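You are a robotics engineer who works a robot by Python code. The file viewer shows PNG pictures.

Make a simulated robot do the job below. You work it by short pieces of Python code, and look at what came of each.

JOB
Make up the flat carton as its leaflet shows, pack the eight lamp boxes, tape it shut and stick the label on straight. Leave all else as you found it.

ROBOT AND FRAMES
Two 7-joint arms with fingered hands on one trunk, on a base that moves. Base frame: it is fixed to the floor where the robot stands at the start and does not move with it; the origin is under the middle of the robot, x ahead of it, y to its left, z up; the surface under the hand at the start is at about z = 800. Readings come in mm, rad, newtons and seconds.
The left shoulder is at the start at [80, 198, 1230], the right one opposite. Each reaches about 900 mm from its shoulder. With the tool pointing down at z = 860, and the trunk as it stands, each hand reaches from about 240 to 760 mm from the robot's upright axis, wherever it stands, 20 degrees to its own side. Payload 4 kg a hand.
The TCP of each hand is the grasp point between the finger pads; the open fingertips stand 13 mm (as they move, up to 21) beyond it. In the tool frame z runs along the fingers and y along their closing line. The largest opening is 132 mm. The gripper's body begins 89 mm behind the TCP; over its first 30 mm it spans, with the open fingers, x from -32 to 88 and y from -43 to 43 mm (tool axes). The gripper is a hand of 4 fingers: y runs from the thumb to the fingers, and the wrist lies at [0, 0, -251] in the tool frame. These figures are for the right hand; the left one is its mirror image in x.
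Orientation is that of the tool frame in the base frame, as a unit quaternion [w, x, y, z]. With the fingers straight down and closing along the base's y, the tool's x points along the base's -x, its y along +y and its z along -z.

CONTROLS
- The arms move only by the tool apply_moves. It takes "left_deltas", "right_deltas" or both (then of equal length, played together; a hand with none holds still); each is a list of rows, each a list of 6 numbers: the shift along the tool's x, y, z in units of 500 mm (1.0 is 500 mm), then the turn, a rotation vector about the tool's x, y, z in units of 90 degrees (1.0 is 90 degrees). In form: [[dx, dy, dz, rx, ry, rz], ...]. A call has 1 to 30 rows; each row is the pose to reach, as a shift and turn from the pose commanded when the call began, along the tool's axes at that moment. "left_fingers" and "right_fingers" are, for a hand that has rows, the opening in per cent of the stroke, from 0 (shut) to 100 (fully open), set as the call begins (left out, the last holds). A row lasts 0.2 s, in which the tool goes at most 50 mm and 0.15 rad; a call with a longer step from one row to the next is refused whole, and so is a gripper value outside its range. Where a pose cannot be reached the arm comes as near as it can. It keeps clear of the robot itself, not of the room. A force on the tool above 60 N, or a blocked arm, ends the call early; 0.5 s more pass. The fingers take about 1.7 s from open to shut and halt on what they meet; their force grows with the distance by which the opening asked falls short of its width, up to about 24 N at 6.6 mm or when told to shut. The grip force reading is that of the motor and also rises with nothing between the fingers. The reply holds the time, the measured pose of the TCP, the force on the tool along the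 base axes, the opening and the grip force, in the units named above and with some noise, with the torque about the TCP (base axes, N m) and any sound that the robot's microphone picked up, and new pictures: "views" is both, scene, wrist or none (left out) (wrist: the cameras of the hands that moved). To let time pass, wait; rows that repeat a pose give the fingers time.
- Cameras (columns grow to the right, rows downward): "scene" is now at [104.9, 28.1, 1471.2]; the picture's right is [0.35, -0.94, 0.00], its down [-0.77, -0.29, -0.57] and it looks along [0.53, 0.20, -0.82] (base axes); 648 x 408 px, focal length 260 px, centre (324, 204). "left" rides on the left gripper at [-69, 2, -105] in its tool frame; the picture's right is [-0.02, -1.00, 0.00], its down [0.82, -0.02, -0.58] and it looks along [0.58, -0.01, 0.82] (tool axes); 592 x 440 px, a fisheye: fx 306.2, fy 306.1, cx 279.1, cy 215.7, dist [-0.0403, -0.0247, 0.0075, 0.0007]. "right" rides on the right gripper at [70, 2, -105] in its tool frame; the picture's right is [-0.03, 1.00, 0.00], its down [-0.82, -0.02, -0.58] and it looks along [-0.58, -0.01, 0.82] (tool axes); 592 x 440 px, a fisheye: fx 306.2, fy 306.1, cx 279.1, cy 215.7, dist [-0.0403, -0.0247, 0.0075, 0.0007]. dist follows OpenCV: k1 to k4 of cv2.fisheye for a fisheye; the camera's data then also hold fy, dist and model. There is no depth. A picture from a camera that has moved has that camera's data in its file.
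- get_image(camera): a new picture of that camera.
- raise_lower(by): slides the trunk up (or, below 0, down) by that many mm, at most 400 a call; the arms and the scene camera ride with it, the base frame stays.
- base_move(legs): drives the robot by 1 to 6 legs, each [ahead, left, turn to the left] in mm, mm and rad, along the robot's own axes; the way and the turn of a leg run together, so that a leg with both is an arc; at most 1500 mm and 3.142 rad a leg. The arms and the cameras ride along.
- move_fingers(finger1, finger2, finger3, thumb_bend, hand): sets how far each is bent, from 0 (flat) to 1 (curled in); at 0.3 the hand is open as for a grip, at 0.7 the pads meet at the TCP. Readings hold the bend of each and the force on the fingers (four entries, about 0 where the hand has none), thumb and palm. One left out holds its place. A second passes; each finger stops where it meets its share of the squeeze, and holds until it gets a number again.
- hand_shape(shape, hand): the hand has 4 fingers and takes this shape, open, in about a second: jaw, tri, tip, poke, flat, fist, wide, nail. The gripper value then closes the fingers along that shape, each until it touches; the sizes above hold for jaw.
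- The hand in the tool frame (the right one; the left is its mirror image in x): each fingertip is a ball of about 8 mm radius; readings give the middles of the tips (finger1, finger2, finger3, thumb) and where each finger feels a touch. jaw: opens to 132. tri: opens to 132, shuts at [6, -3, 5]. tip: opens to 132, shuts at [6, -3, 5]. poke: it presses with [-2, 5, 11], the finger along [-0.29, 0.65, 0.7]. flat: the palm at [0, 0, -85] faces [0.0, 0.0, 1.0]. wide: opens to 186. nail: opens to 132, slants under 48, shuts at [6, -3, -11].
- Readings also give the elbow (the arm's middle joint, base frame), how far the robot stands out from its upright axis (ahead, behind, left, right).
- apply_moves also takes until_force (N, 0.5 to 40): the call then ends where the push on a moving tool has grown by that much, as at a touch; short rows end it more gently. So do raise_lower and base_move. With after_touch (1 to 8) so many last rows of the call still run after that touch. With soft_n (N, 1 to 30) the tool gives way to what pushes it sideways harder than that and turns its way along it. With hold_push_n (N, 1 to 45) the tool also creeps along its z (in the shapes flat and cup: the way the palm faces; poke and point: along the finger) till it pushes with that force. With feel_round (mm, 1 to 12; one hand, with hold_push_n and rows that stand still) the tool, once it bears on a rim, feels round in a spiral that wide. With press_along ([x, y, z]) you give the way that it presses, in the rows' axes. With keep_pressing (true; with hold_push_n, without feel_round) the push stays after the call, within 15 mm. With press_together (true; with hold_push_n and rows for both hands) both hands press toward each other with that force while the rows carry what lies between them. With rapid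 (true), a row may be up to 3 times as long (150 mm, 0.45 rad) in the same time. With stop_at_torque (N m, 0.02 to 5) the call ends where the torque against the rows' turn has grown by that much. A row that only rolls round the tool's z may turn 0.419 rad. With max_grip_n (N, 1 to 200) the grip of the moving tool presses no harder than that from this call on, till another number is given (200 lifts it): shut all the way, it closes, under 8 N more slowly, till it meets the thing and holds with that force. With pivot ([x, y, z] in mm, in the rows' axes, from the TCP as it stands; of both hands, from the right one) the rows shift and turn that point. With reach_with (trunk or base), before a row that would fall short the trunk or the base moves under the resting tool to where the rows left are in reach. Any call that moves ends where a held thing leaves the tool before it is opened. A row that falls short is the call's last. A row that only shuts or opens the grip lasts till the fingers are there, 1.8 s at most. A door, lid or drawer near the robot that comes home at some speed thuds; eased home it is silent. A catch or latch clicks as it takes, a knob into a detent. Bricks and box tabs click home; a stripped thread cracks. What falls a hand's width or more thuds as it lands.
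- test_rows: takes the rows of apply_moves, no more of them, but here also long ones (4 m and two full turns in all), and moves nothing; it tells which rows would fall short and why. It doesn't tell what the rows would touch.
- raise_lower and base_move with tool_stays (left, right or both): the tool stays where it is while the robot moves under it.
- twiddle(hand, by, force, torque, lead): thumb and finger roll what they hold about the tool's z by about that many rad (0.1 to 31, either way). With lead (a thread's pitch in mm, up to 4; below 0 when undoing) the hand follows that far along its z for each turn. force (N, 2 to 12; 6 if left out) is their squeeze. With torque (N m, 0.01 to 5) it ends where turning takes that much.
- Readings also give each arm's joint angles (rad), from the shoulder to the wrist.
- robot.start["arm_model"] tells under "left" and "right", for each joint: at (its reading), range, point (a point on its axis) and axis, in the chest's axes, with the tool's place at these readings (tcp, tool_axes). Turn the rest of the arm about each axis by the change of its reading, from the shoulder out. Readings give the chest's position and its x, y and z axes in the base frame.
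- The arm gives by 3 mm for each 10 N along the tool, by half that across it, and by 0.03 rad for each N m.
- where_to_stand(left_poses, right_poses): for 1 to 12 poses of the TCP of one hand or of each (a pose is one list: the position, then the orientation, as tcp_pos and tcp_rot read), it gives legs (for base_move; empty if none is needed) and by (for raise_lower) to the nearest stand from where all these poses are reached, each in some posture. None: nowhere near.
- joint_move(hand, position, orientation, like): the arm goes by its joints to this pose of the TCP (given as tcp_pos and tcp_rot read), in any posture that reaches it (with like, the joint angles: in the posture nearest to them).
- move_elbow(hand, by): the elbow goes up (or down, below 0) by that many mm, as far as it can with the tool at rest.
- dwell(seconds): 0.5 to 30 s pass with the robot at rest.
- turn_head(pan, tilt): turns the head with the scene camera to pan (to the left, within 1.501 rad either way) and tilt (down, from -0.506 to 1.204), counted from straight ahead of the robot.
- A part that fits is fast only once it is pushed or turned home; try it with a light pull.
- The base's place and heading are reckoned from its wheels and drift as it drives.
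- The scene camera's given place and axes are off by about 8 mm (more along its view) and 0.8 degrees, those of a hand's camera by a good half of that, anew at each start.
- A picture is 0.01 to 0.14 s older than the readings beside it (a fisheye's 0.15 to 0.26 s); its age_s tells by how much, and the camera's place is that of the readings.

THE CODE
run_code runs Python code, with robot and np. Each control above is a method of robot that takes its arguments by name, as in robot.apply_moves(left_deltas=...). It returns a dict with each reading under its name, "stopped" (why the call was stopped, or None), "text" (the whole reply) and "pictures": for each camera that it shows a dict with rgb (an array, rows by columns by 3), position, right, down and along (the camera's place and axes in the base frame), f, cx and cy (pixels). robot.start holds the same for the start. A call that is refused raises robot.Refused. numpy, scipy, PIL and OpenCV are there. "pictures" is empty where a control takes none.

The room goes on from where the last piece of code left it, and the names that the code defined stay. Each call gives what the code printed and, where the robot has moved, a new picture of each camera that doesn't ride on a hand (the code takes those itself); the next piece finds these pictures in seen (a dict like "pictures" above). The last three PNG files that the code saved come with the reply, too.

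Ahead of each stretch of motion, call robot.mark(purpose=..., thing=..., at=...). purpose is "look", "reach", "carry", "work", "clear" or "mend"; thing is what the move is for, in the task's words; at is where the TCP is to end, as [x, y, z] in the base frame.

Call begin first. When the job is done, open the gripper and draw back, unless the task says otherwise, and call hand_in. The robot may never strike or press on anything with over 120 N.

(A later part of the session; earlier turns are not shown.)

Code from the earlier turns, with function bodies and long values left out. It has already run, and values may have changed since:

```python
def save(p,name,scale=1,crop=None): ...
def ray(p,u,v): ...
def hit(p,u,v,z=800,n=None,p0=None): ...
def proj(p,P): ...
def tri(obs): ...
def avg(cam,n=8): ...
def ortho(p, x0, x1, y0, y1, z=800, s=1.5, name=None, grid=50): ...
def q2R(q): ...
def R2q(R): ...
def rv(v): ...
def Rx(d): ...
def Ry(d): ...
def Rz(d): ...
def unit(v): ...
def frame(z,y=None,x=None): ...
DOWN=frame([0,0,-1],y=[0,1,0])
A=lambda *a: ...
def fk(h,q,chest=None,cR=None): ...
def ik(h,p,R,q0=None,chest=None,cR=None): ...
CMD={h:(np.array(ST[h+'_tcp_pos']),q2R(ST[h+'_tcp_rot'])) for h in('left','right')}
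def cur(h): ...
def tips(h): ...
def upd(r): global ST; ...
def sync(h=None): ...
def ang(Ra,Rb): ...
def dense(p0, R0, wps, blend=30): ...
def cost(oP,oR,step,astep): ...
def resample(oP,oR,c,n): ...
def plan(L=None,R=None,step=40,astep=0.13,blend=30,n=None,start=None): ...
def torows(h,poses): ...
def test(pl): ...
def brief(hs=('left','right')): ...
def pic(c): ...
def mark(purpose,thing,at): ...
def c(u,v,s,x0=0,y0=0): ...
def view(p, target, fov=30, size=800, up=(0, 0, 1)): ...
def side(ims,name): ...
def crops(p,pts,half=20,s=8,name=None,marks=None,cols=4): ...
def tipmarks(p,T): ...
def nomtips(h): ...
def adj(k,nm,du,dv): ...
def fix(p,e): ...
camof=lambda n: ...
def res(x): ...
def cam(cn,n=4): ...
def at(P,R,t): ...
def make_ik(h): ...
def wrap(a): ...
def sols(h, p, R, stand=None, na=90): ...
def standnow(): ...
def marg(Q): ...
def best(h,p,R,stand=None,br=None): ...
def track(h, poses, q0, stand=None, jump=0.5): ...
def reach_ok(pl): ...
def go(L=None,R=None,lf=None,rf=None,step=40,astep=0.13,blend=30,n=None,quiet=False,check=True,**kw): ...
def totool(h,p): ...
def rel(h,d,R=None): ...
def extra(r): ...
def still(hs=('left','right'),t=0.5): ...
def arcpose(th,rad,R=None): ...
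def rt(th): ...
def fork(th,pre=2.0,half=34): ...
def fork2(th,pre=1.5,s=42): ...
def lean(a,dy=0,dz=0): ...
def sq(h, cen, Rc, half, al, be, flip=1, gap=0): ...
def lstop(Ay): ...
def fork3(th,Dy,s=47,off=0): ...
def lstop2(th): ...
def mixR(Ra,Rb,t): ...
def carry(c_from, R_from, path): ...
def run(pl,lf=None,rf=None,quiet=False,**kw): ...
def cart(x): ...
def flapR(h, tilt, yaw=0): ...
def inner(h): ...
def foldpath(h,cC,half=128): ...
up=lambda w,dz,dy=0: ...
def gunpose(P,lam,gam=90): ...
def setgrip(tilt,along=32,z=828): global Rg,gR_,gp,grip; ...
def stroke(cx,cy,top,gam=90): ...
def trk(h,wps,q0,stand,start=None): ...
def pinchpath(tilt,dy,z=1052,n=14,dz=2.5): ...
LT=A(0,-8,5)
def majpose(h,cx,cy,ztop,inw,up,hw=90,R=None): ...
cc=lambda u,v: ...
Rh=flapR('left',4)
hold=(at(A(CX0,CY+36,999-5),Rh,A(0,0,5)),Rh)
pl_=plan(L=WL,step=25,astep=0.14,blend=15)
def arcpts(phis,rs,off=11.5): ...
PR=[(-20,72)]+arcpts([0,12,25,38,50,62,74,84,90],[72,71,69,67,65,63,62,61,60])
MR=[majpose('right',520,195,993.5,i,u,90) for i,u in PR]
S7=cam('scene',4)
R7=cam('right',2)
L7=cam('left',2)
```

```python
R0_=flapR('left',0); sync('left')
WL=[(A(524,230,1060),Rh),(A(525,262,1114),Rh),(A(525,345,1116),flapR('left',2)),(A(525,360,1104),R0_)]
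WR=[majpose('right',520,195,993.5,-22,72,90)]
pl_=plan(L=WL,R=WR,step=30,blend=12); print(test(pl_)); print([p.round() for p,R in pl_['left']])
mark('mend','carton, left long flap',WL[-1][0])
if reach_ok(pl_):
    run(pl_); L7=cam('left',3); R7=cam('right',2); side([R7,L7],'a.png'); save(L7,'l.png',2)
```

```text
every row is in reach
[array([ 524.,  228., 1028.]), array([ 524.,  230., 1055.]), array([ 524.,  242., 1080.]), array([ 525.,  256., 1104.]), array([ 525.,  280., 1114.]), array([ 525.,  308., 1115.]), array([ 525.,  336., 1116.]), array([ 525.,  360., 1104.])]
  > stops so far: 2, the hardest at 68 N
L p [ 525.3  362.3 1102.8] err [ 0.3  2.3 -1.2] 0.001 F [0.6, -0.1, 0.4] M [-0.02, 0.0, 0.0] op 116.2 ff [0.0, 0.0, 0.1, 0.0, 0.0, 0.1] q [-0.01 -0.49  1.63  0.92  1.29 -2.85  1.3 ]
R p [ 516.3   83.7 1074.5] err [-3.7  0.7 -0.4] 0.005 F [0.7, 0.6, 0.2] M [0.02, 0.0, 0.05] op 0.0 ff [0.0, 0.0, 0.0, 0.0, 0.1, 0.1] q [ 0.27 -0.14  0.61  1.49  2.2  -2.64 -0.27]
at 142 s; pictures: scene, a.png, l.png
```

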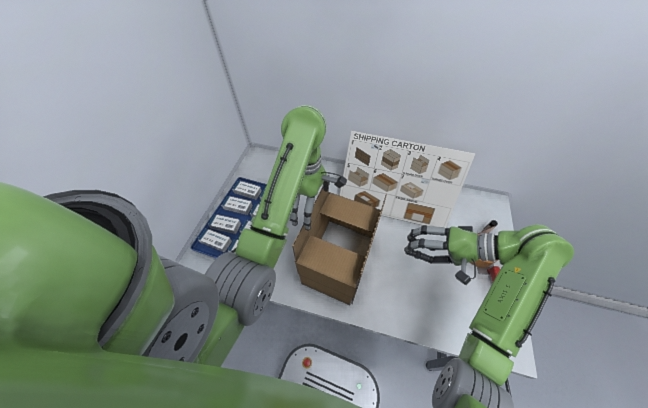

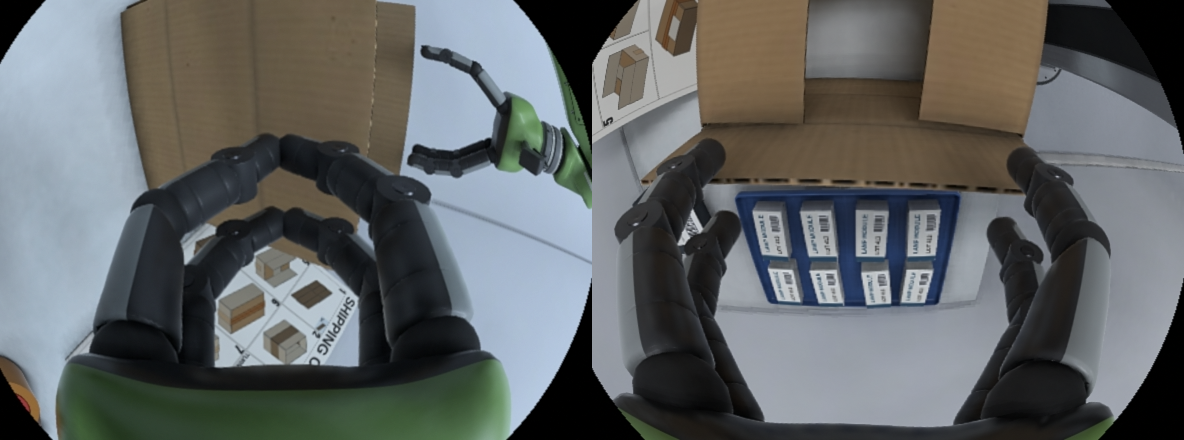

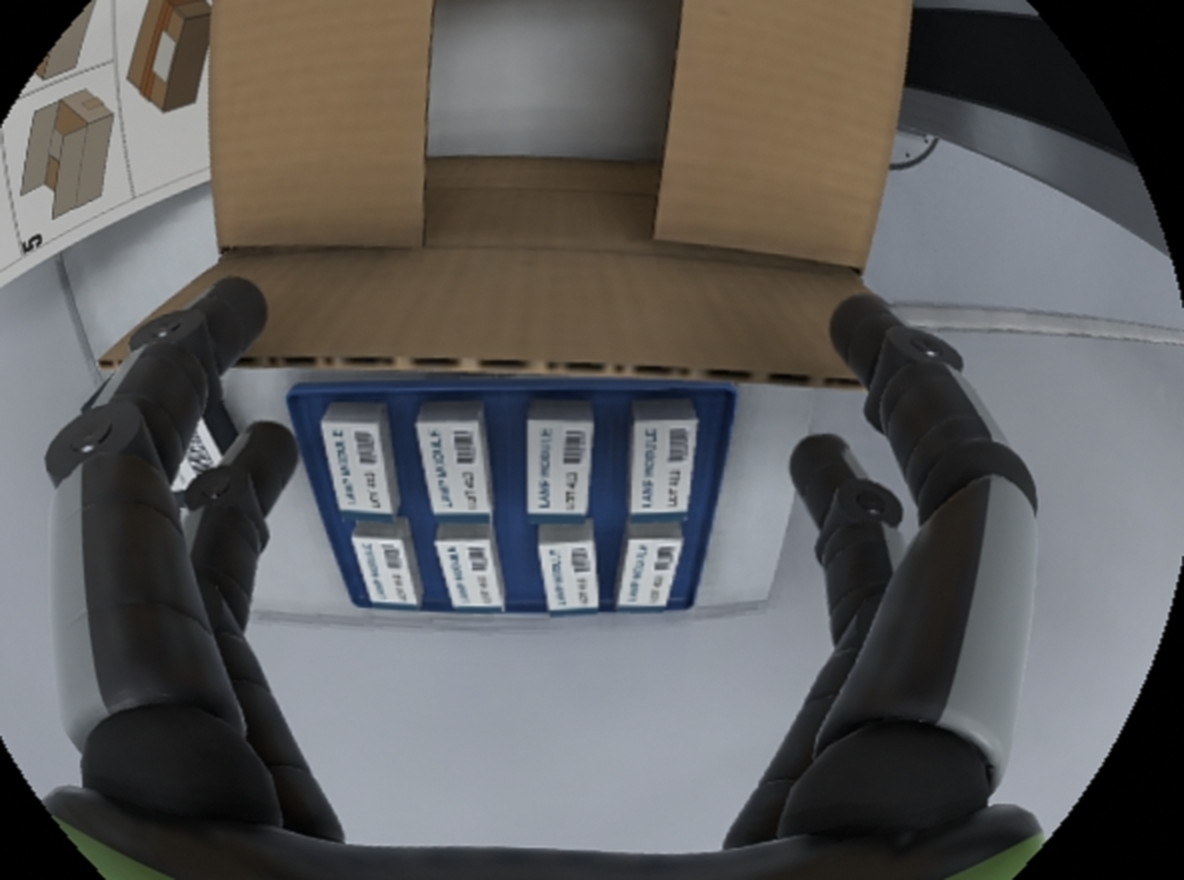

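```python
LT1=L7
e=[hit(L7,*c(u,v,2),z=1084) for u,v in[(104,363),(300,362),(550,370),(850,383)]]; print(np.round(e,1))
print([hit(L7,*c(u,v,2),z=991).round(1) for u,v in[(220,250),(864,270)]])
ye=np.mean([p[1] for p in e[1:]]); dy=ye-cur('left')[0][1]; print(ye,dy)
assert abs(dy)<7
mark('work','carton: hold the short flaps down',A(525,ye,1001))
p0=CMD['left'][0]
go(L=[(p0+A(0,dy,-6),R0_),(A(525,p0[1]+dy,1000),R0_)],step=8,blend=2,until_force=6)
print(tips('left').round(1))
L7=cam('left',3); R7=cam('right',2); side([R7,L7],'a.png')
```

```text
[[ 651.4  361.4 1084. ]
 [ 584.3  363.  1084. ]
 [ 524.9  364.6 1084. ]
 [ 451.3  364.6 1084. ]]
[array([660.1, 361.7, 991. ]), array([401.4, 364.9, 991. ])]
364.05193813053046 1.7519381305304478
  > left_touch: [[-19.6, 71.1, 12.6], -, -, [-17.3, -71.8, 13.1]]
  > stops so far: 2, the hardest at 68 N
L p [525.  362.5 999.5] err [ 0.   0.7 -0.5] 0.003 F [0.2, 0.1, 1.8] M [-0.02, 0.01, -0.06] op 116.2 ff [1.0, 0.0, 0.1, 0.0, 1.0, 0.1] q [-0.01 -0.43  1.22  1.11  0.93 -2.43  0.95]
[[590.7 345.2 994. ]
 [590.8 380.6 994.5]
 [458.9 380.7 994.5]
 [458.9 344.7 994.4]]
at 147 s; pictures: scene, a.png
```

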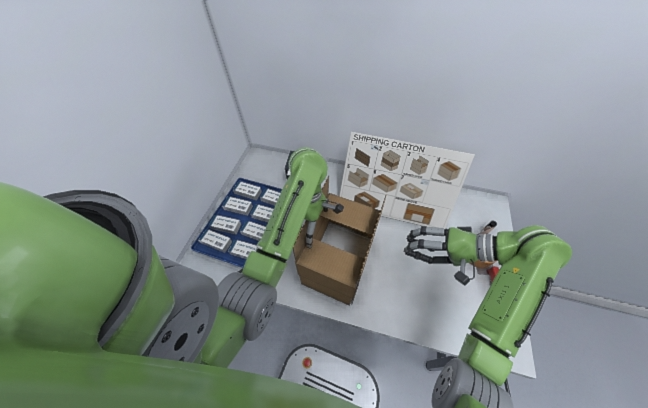

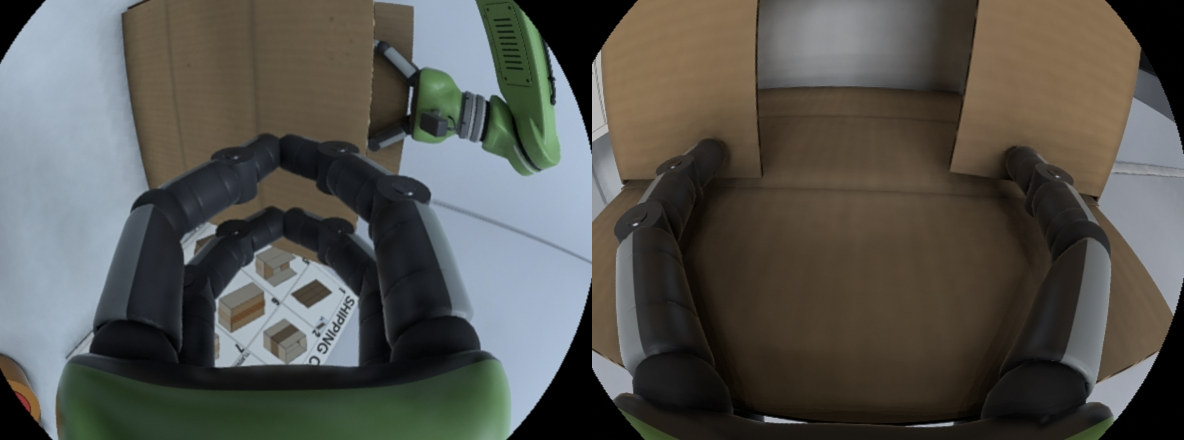

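```python
mark('mend','carton: slide it back to the middle',A(525,277,1000))
go(L=[(A(525,277,1000),R0_)],R=[majpose('right',522,195,993.5,-26,72,90)],step=12)
L7=cam('left',3); S7=cam('scene',4); save(S7,'s.png',6,(280,160,460,330)); save(L7,'l.png',2)
```

```text
> left_touch: [[-19.8, 70.4, 12.8], -, -, -]
  > stops so far: 2, the hardest at 68 N
L p [524.2 276.9 997.7] err [-0.8 -0.1 -2.3] 0.003 F [0.0, 0.1, 0.7] M [-0.06, -0.06, -0.02] op 116.2 ff [1.0, 0.1, 0.1, 0.0, 0.2, 0.0] q [-0.23 -0.41  1.26  1.03  0.9  -2.38  1.13]
R p [ 518.9   79.6 1074.3] err [-3.1  0.6 -0.6] 0.002 F [-0.3, -0.3, 0.2] M [0.02, -0.03, -0.01] op 0.0 ff [0.1, 0.0, 0.1, 0.0, 0.1, 0.1] q [ 0.27 -0.13  0.6   1.47  2.2  -2.64 -0.29]
at 149 s; pictures: scene, s.png, l.png
```

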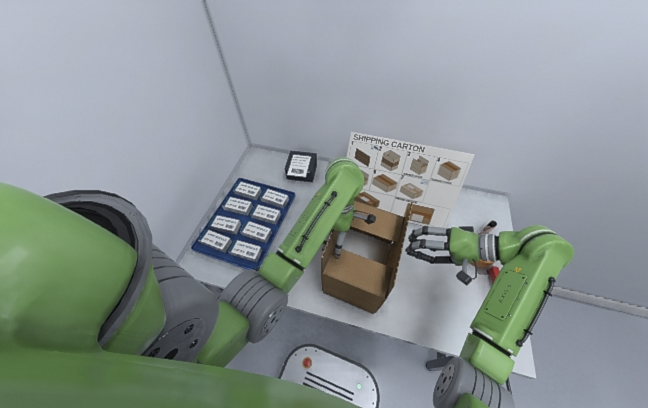

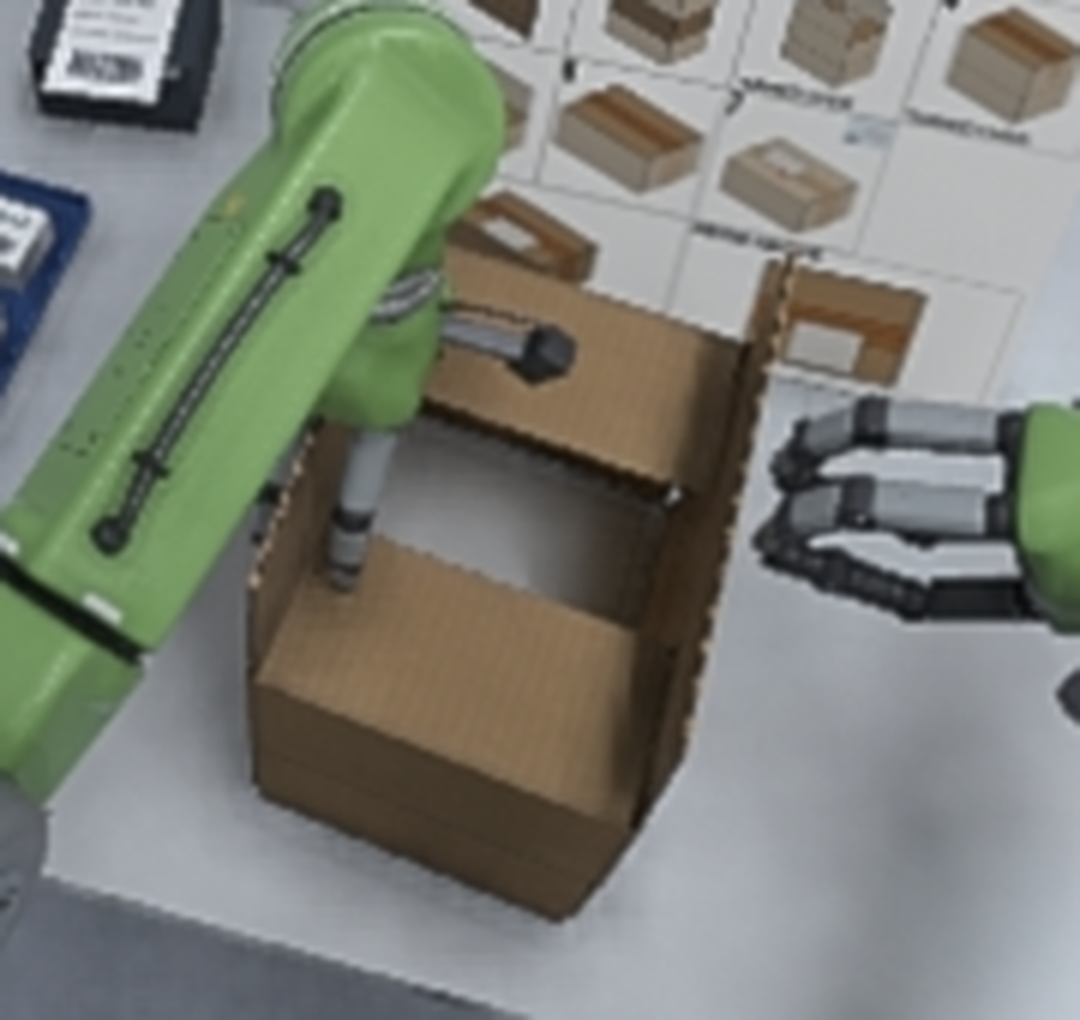

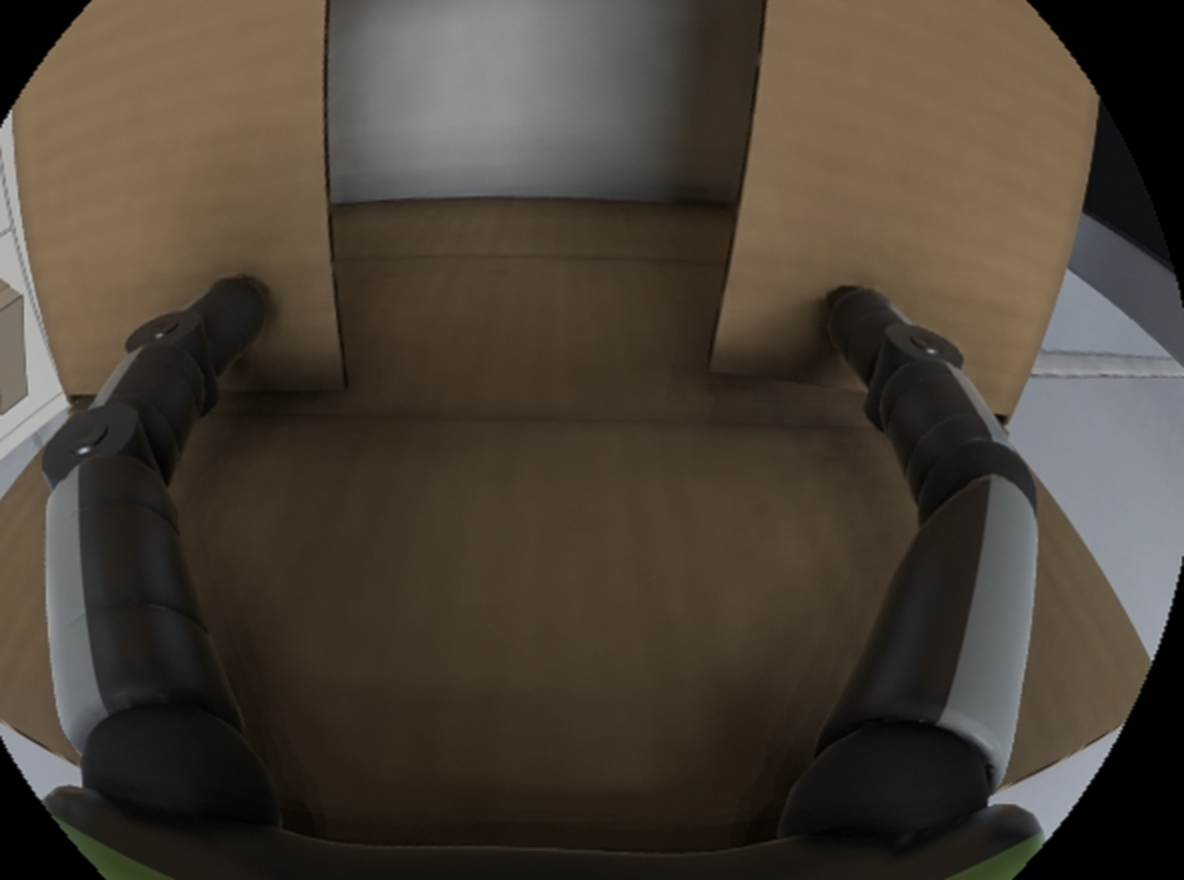

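```python
PR=arcpts([0,12,25,38,50,62,74,84,90],[72,71,69,67,65,63,62,61,60])
MR=[majpose('right',524,196,993.5,i,u,90) for i,u in PR]
mark('work','carton: fold the right long bottom flap',MR[-1][0])
go(R=MR[:4],step=8,blend=0,until_force=9); brief(['left'])
S7=cam('scene',4); save(S7,'s.png',6,(280,160,460,330))
R7=cam('right',2); L7=cam('left',2); side([R7,L7],'a.png')
```

```text
> left_touch: [[-22.8, 70.9, 13.5], [10.9, 68.2, -16.9], [10.4, -68.5, -17.0], [-22.2, -71.2, 12.1]]
  > stops so far: 2, the hardest at 68 N
R p [ 520.7  136.1 1062.6] err [-3.3 -2.1 -0.2] 0.007 F [-1.0, -7.2, 1.9] M [-0.11, 0.03, 0.1] op 0.0 ff [0.0, 0.0, 0.0, 0.1, 0.0, 0.0] q [ 0.13 -0.12  0.51  1.54  1.96 -2.38 -0.43]
L p [524.8 279.6 996.4] err [-0.2  2.6 -3.6] 0.002 F [0.3, 5.5, 0.6] M [-0.09, -0.04, -0.04] op 115.4 ff [0.5, 2.9, 3.0, 0.0, 0.5, 0.0] q [-0.23 -0.41  1.25  1.03  0.89 -2.38  1.13]
at 152 s; pictures: scene, s.png, a.png
```

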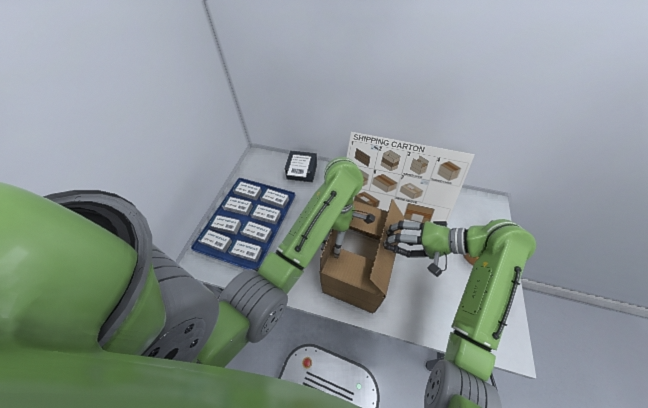

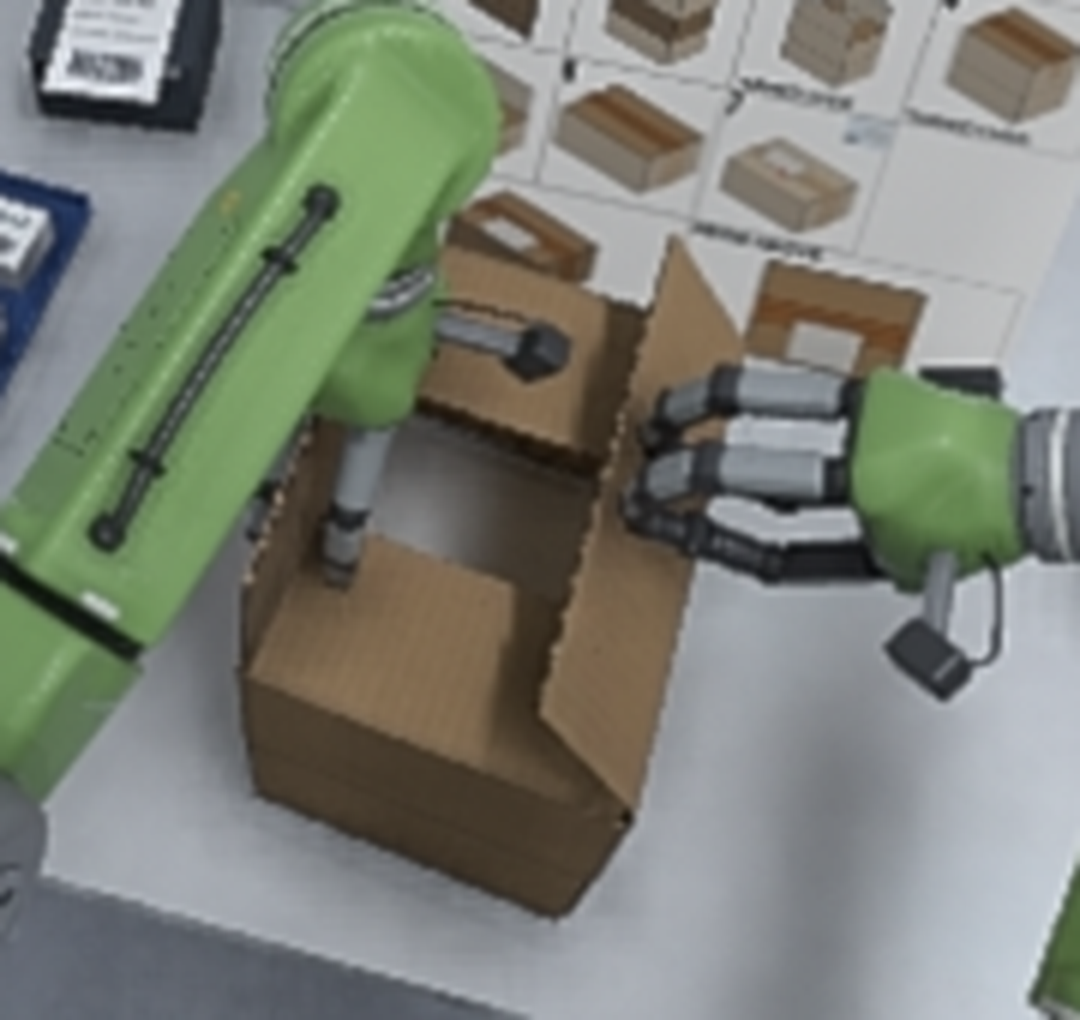

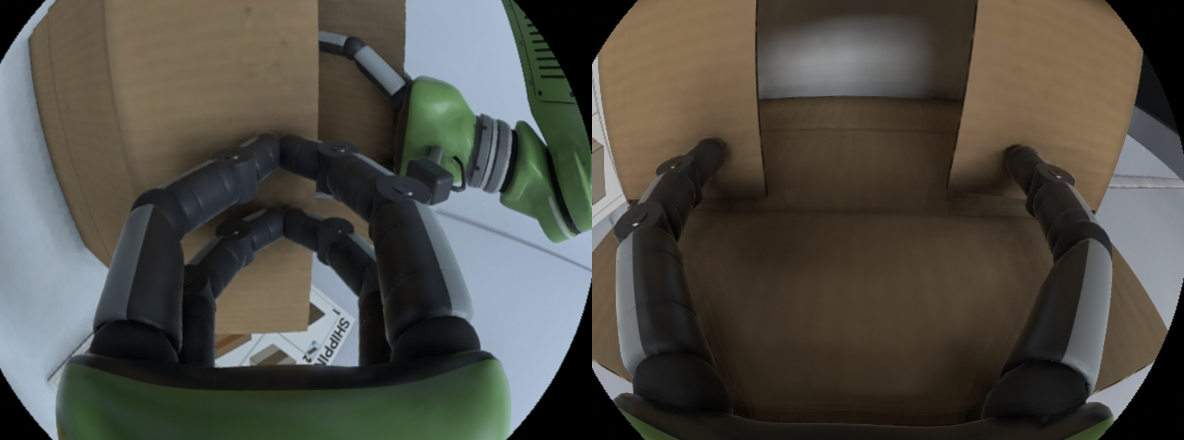

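```python
MR=[majpose('right',524,198,993.5,i,u,90) for i,u in PR]
go(R=MR[4:],step=8,blend=0,until_force=11); brief(['left']); print(tips('right').round(1))
S7=cam('scene',4); save(S7,'s.png',6,(280,160,460,330))
R7=cam('right',2); L7=cam('left',2); side([R7,L7],'a.png')
```

```text
> left_touch: [[-21.2, 70.9, 12.3], [12.0, 66.4, 4.8], [12.6, -66.1, 4.6], [-20.5, -70.9, 13.3]]
  > right_touch: [-, -, [-18.6, -25.9, -3.7], -]
  > stops so far: 2, the hardest at 68 N
R p [ 520.2  166.1 1017.7] err [-3.8 -1.9  3.3] 0.008 F [0.1, -3.0, 8.2] M [-0.2, -0.12, -0.07] op 0.0 ff [0.0, 0.0, 7.4, 0.0, 0.0, 0.0] q [ 0.04 -0.1   0.4   1.52  1.77 -2.15 -0.65]
L p [524.5 279.2 996.7] err [-0.5  2.2 -3.3] 0.003 F [0.3, 4.7, 1.5] M [-0.07, -0.01, -0.05] op 116.6 ff [0.7, 1.9, 2.1, 0.0, 0.4, 0.0] q [-0.23 -0.41  1.25  1.02  0.89 -2.38  1.13]
[[ 502.2  173.  1019.4]
 [ 538.8  173.7 1021.8]
 [ 537.8  167.9 1012.5]
 [ 501.   166.9 1010.7]]
at 155 s; pictures: scene, s.png, a.png
```

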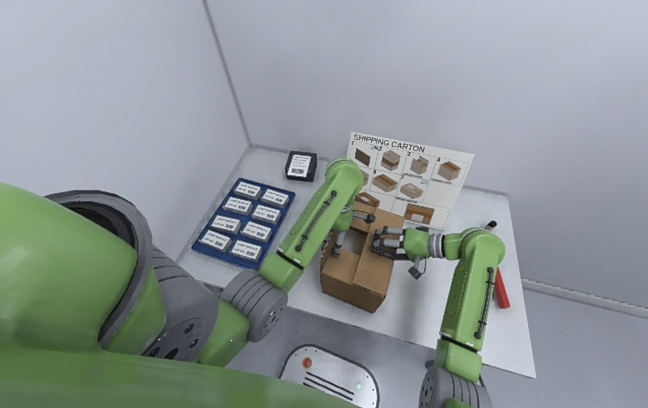

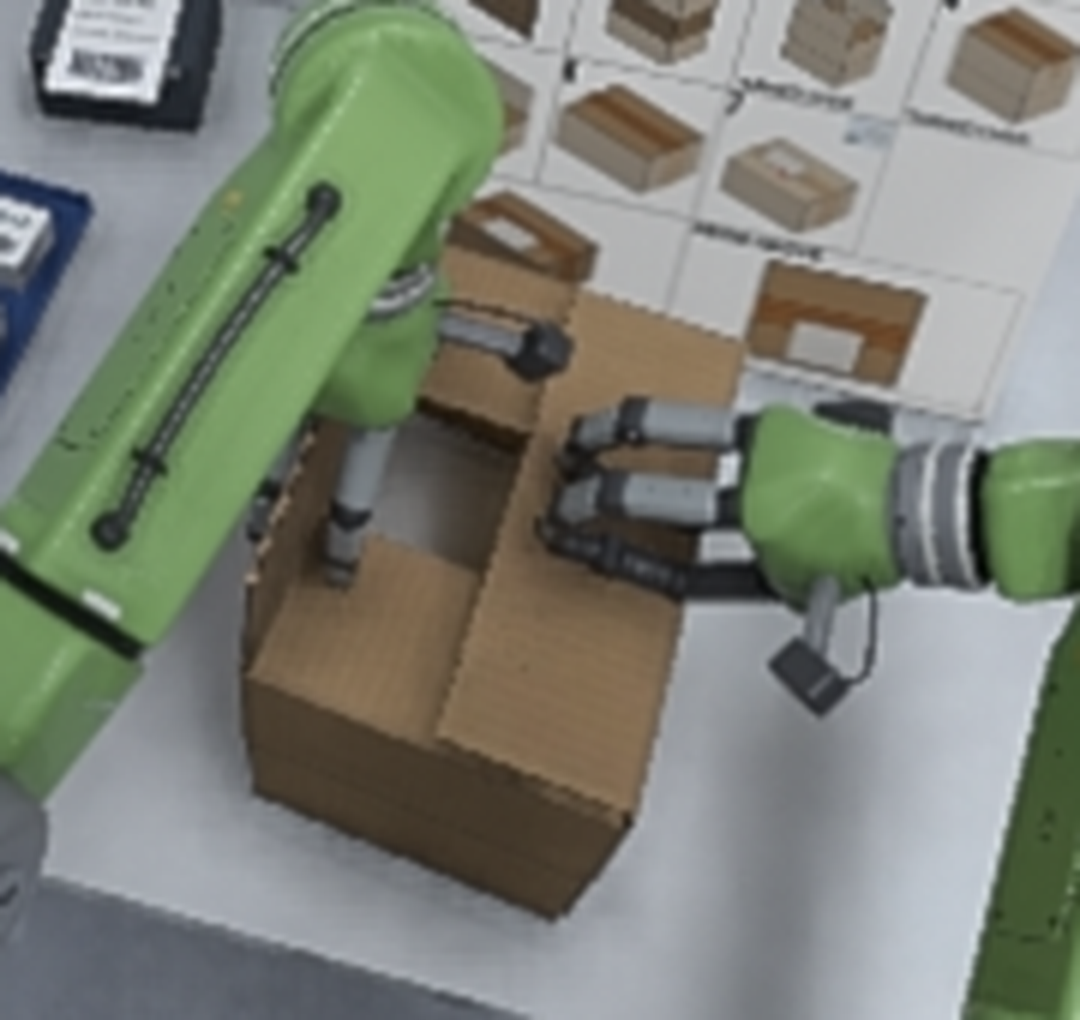

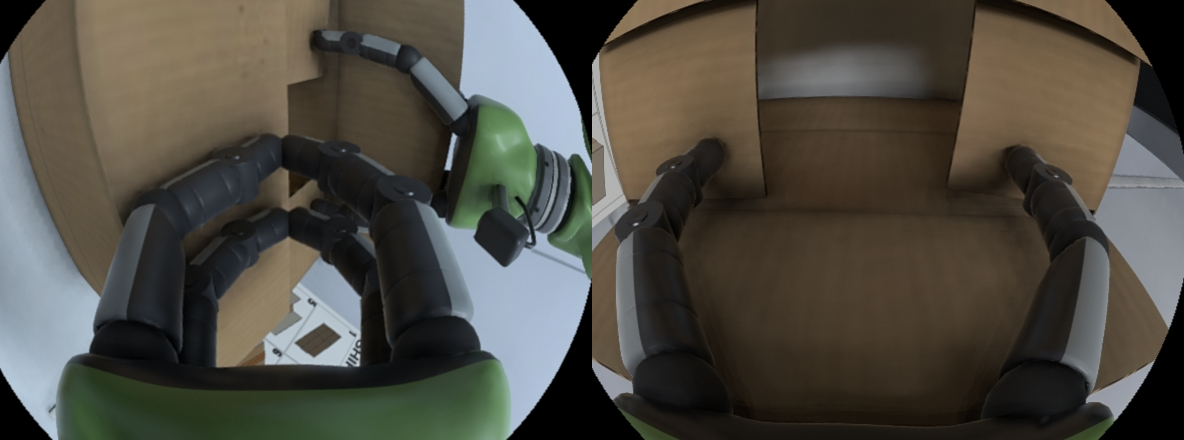

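```python
def forkedge(h,x,U,Lo):
    # U, Lo: (y,z) of the upper and lower fingertip centres
    U=A(x,*U); Lo=A(x,*Lo); y=unit(U-Lo); xx=A(-1,0,0) if h=='right' else A(1,0,0)
    R=frame(np.cross(xx,y),y=y); return (at((U+Lo)/2,R,A(0,0,5)),R),(np.linalg.norm(U-Lo)-16)/1.32
fk_,op=forkedge('right',524,(160,1002),(96,972)); print(fk_,op)
p0,R0=CMD['right']
pl_=plan(R=[(p0+A(0,-8,26),mixR(R0,fk_[1],0.5)),(fk_[0]+A(0,-6,40),fk_[1]),(fk_[0]+A(0,-4,14),fk_[1])],step=12,astep=0.11,blend=8)
mark('work','carton: hold the right long flap and block the wall',fk_[0])
if reach_ok(pl_):
    run(pl_,rf=op)
    go(R=[fk_],step=4,until_force=12); brief(['left']); print(tips('right').round(1))
    S7=cam('scene',4); save(S7,'s.png',6,(280,160,460,330))
    R7=cam('right',2); L7=cam('left',2); side([R7,L7],'a.png')
```

```text
(array([524.        , 125.87783062, 991.52729468]), array([[-1.        ,  0.        ,  0.        ],
       [ 0.        ,  0.90545894,  0.42443388],
       [ 0.        ,  0.42443388, -0.90545894]])) 41.42605165779482
  > left_touch: [[-19.7, 70.7, 12.7], -, -, [-21.1, -71.3, 13.1]]
  > right_touch: [-, -, [-17.2, -24.6, 12.7], [17.9, -26.4, 12.1]]
  > stops so far: 2, the hardest at 68 N
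R p [ 522.1  121.7 1017. ] err [-1.9 -0.2 11.5] 0.015 F [-1.6, -0.7, 27.7] M [-0.58, 0.18, 0.0] op 48.8 ff [0.0, 0.1, 9.4, 0.0, 17.0, 0.0] q [-0.12 -0.12  0.6   1.58  1.52 -2.59 -0.19]
  > left_touch: [[-21.7, 69.8, 12.5], -, -, [-20.9, -71.2, 12.7]]
  > right_touch: [[20.2, 36.2, 14.8], -, [-18.1, -42.8, 9.6], [17.6, -44.0, 9.4]]
  > stops so far: 2, the hardest at 68 N
  > stopped in row 3 (right hand): the force on the tool changed by as much as was asked; the commanded pose now lies on the row's line, as far along as the tool got
STOPPED
R p [ 526.5  123.8 1017.7] err [ 2.5  1.9 12.2] 0.026 F [-1.1, -0.5, 1.3] M [0.1, 0.09, 0.05] op 75.0 ff [1.7, 0.1, 0.6, 0.0, 0.8, 0.1] q [-0.13 -0.12  0.62  1.57  1.52 -2.6  -0.17]
L p [526.8 278.8 998.1] err [ 1.8  1.8 -1.9] 0.002 F [-0.2, 0.0, 1.4] M [-0.01, 0.03, -0.03] op 116.1 ff [0.5, 0.1, 0.0, 0.0, 0.5, 0.0] q [-0.23 -0.41  1.27  1.02  0.91 -2.4   1.14]
[[ 508.1  157.8 1027.8]
 [ 544.6  158.7 1027.8]
 [ 544.    80.3  990.4]
 [ 507.9   79.8  992. ]]
at 159 s; pictures: scene, s.png, a.png
```

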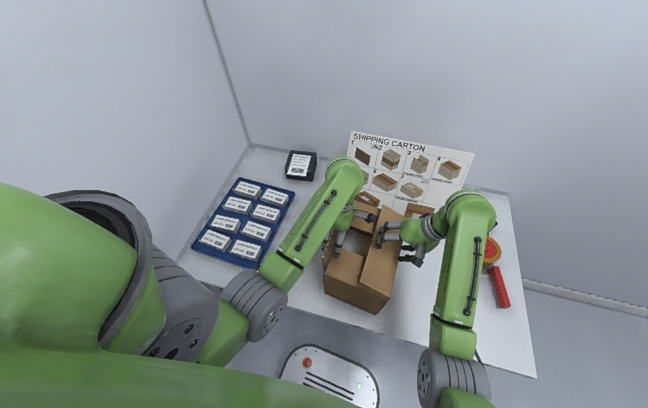

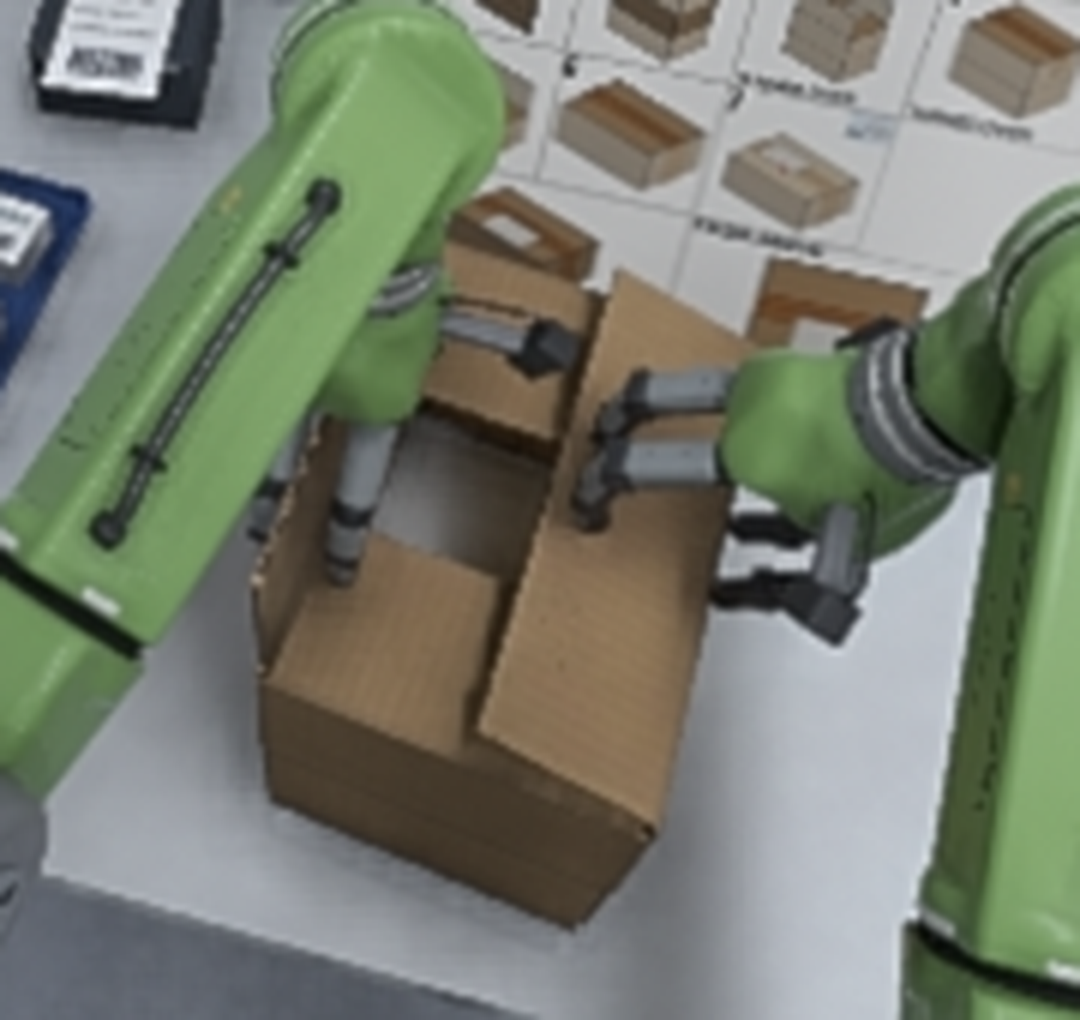

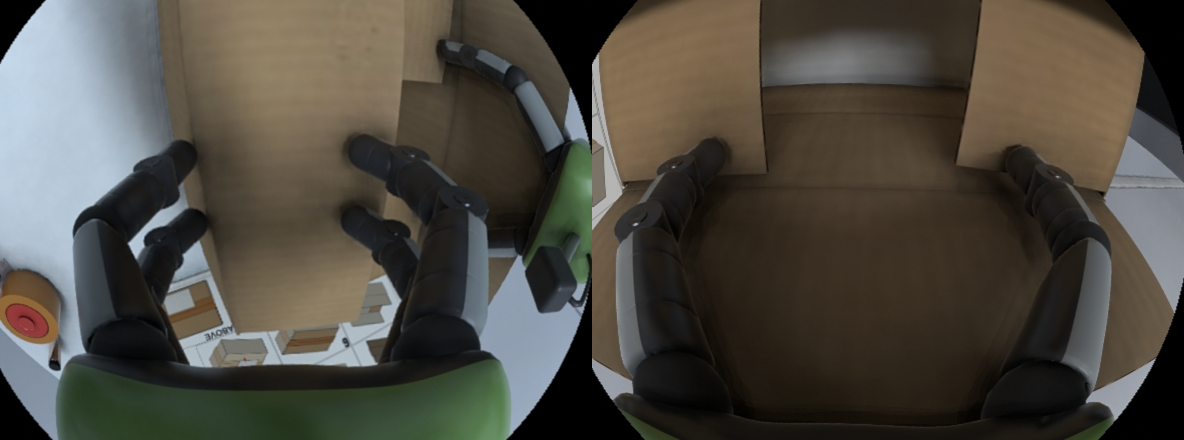

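```python
sync()
go(R=[rel('right',[0,-1,-27])],step=4,until_force=10,rf=57); brief(['left']); print(tips('right').round(1))
S7=cam('scene',4); save(S7,'s.png',6,(280,160,460,330))
R7=cam('right',2); L7=cam('left',2); side([R7,L7],'a.png')
```

```text
> left_touch: [[-20.0, 70.8, 12.2], -, -, [-21.6, -70.8, 12.1]]
  > right_touch: [[20.2, 48.2, 14.8], [-15.0, 47.5, 13.9], -, -]
  > stops so far: 2, the hardest at 68 N
R p [525.3 124.1 992.1] err [-1.2  1.3  1.4] 0.014 F [1.0, 1.3, 4.1] M [0.21, 0.02, -0.08] op 76.8 ff [2.5, 1.1, 0.1, 0.1, 0.0, 0.0] q [-0.13 -0.09  0.52  1.6   1.41 -2.47 -0.3 ]
L p [526.1 277.7 998. ] err [-0.7 -1.1 -0.1] 0.003 F [0.5, -0.2, 1.2] M [-0.07, -0.03, 0.01] op 115.5 ff [0.9, 0.0, 0.1, 0.1, 0.6, 0.0] q [-0.23 -0.41  1.27  1.02  0.9  -2.39  1.14]
[[ 507.8  169.3 1006.9]
 [ 543.6  167.5 1006.6]
 [ 542.3   85.2  969.4]
 [ 507.3   84.7  968.2]]
at 161 s; pictures: scene, s.png, a.png
```

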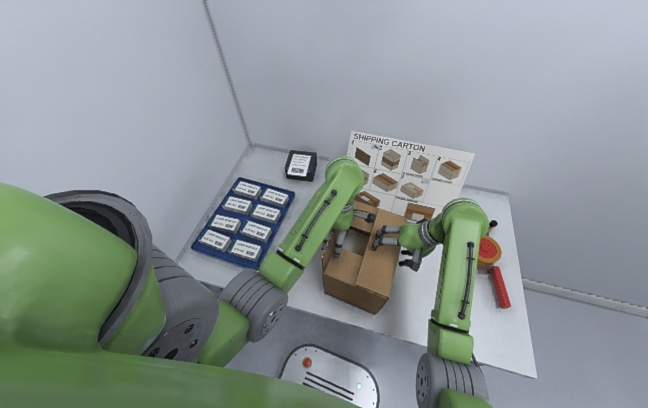

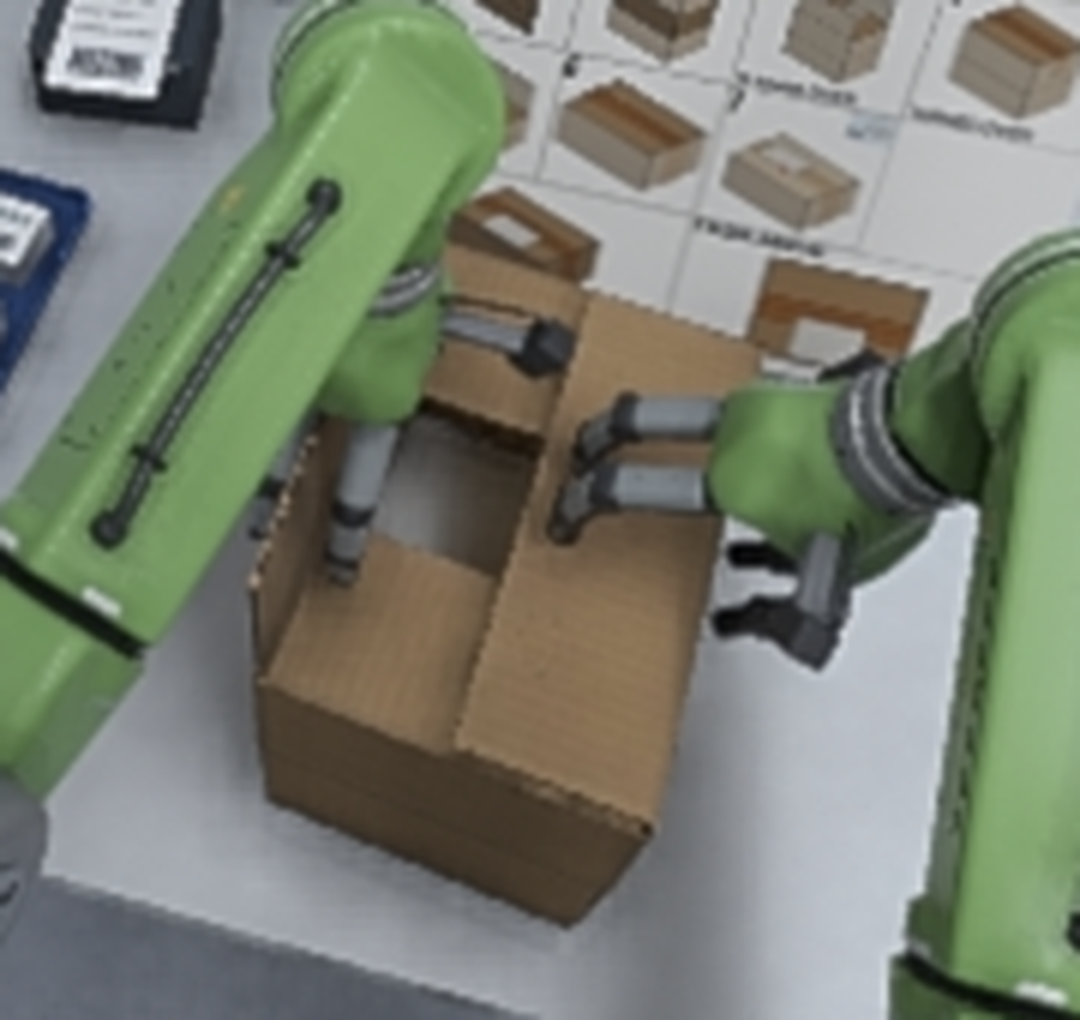

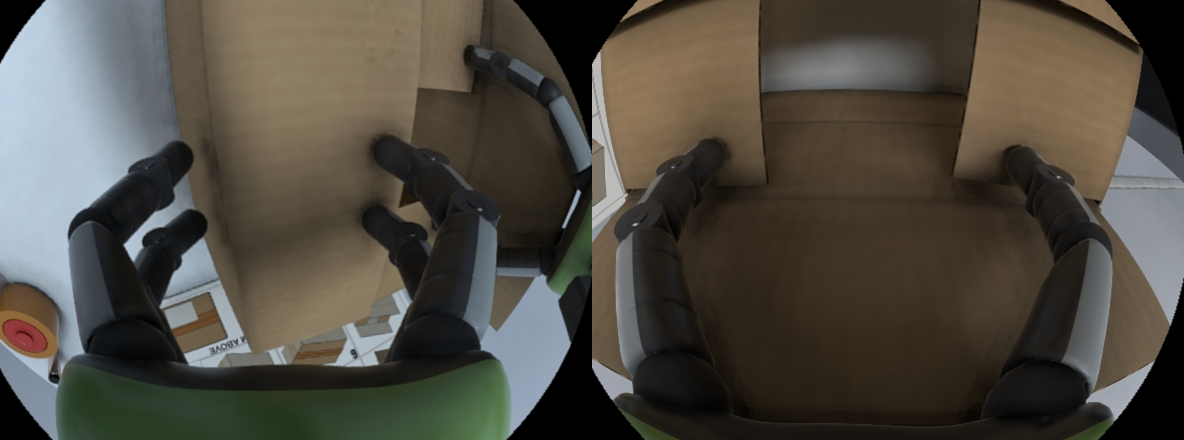

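```python
go(R=[rel('right',[0,2,-4.5])],n=2); print(tips('right').round(1))
TILH,YAWH=38,35
RLa=Rx(-46)@Rz(180)@DOWN
RLh=Rz(YAWH)@Rx(-TILH)@Rz(180)@DOWN
print('hold tips',(np.array([[18,-8,5],[-18,-8,5]])@RLh.T).round(1),RLh[:,2].round(2))
p0=CMD['left'][0]
pre=(at(A(505,277+38,993.5+76),RLa,LT),RLa)
WL=[(p0+A(0,0,70),R0_),(p0+A(0,8,112),flapR('left',3)),(p0+A(-5,48,116),flapR('left',18)),(A(510,335,1100),mixR(flapR('left',30),RLa,0.5)),pre]
pl_=plan(L=WL,step=28,astep=0.145,blend=12); print(len(pl_['left']),test(pl_)); print([p.round() for p,R in pl_['left']])
```

```text
> left_touch: [[-20.3, 70.9, 12.7], -, -, [-16.2, -70.6, 12.7]]
  > right_touch: [[21.5, 46.0, 15.1], [-15.0, 45.4, 14.2], -, -]
  > stops so far: 2, the hardest at 68 N
R p [526.3 125.2 989.4] err [-0.2  0.4  3.2] 0.014 F [1.0, -0.4, 3.6] M [0.13, 0.06, -0.02] op 74.9 ff [2.7, 0.9, 0.1, 0.0, 0.1, 0.1] q [-0.13 -0.09  0.5   1.6   1.4  -2.45 -0.32]
[[ 508.   167.8 1003.6]
 [ 545.   167.2 1003. ]
 [ 543.3   86.4  966.7]
 [ 508.3   85.8  965.5]]
hold tips [[ 12.9  13.   -8.9]
 [-16.6  -7.7  -8.9]] [ 0.35 -0.5  -0.79]
17 every row is in reach
[array([ 527.,  279., 1026.]), array([ 527.,  279., 1053.]), array([ 527.,  281., 1081.]), array([ 526.,  289., 1107.]), array([ 524.,  310., 1112.]), array([ 521.,  324., 1112.]), array([ 519.,  328., 1110.]), array([ 517.,  330., 1108.]), array([ 515.,  332., 1106.]), array([ 513.,  332., 1103.]), array([ 511.,  332., 1100.]), array([ 510.,  331., 1097.]), array([ 509.,  329., 1094.]), array([ 508.,  325., 1090.]), array([ 507.,  321., 1086.]), array([ 506.,  317., 1083.]), array([ 505.,  313., 1079.])]
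at 162 s; pictures: scene
```

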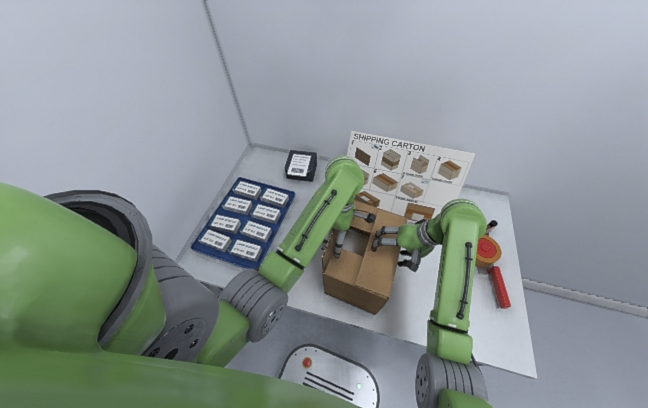

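```python
mark('reach','carton, left long bottom flap',pre[0])
r=run({'left':pl_['left'][:5]},quiet=True)
if not r.get('short'): run({'left':pl_['left'][5:]},lf=4)
brief(['right'])
S7=cam('scene',6); save(S7,'s.png',6,(280,160,460,330))
R7=cam('right',2); L7=cam('left',2); side([R7,L7],'a.png')
```

```text
> right_touch: [[19.5, 46.2, 14.1], [-15.1, 46.1, 13.0], -, -]
  > stops so far: 2, the hardest at 68 N
L p [ 501.5  311.5 1077.4] err [-3.5 -1.5 -1.3] 0.003 F [-0.1, -0.6, -1.1] M [-0.03, -0.03, 0.0] op 6.4 ff [0.0, 0.1, 0.0, 0.0, 0.0, 0.0] q [ 0.34 -0.49  1.34  1.01  1.99 -2.69 -0.45]
R p [525.5 124.9 988.4] err [-1.   0.1  2.2] 0.010 F [-0.3, -0.1, 3.3] M [0.16, 0.04, 0.03] op 75.7 ff [2.8, 0.5, 0.0, 0.0, 0.0, 0.0] q [-0.13 -0.09  0.49  1.6   1.38 -2.44 -0.34]
at 167 s; pictures: scene, s.png, a.png
```

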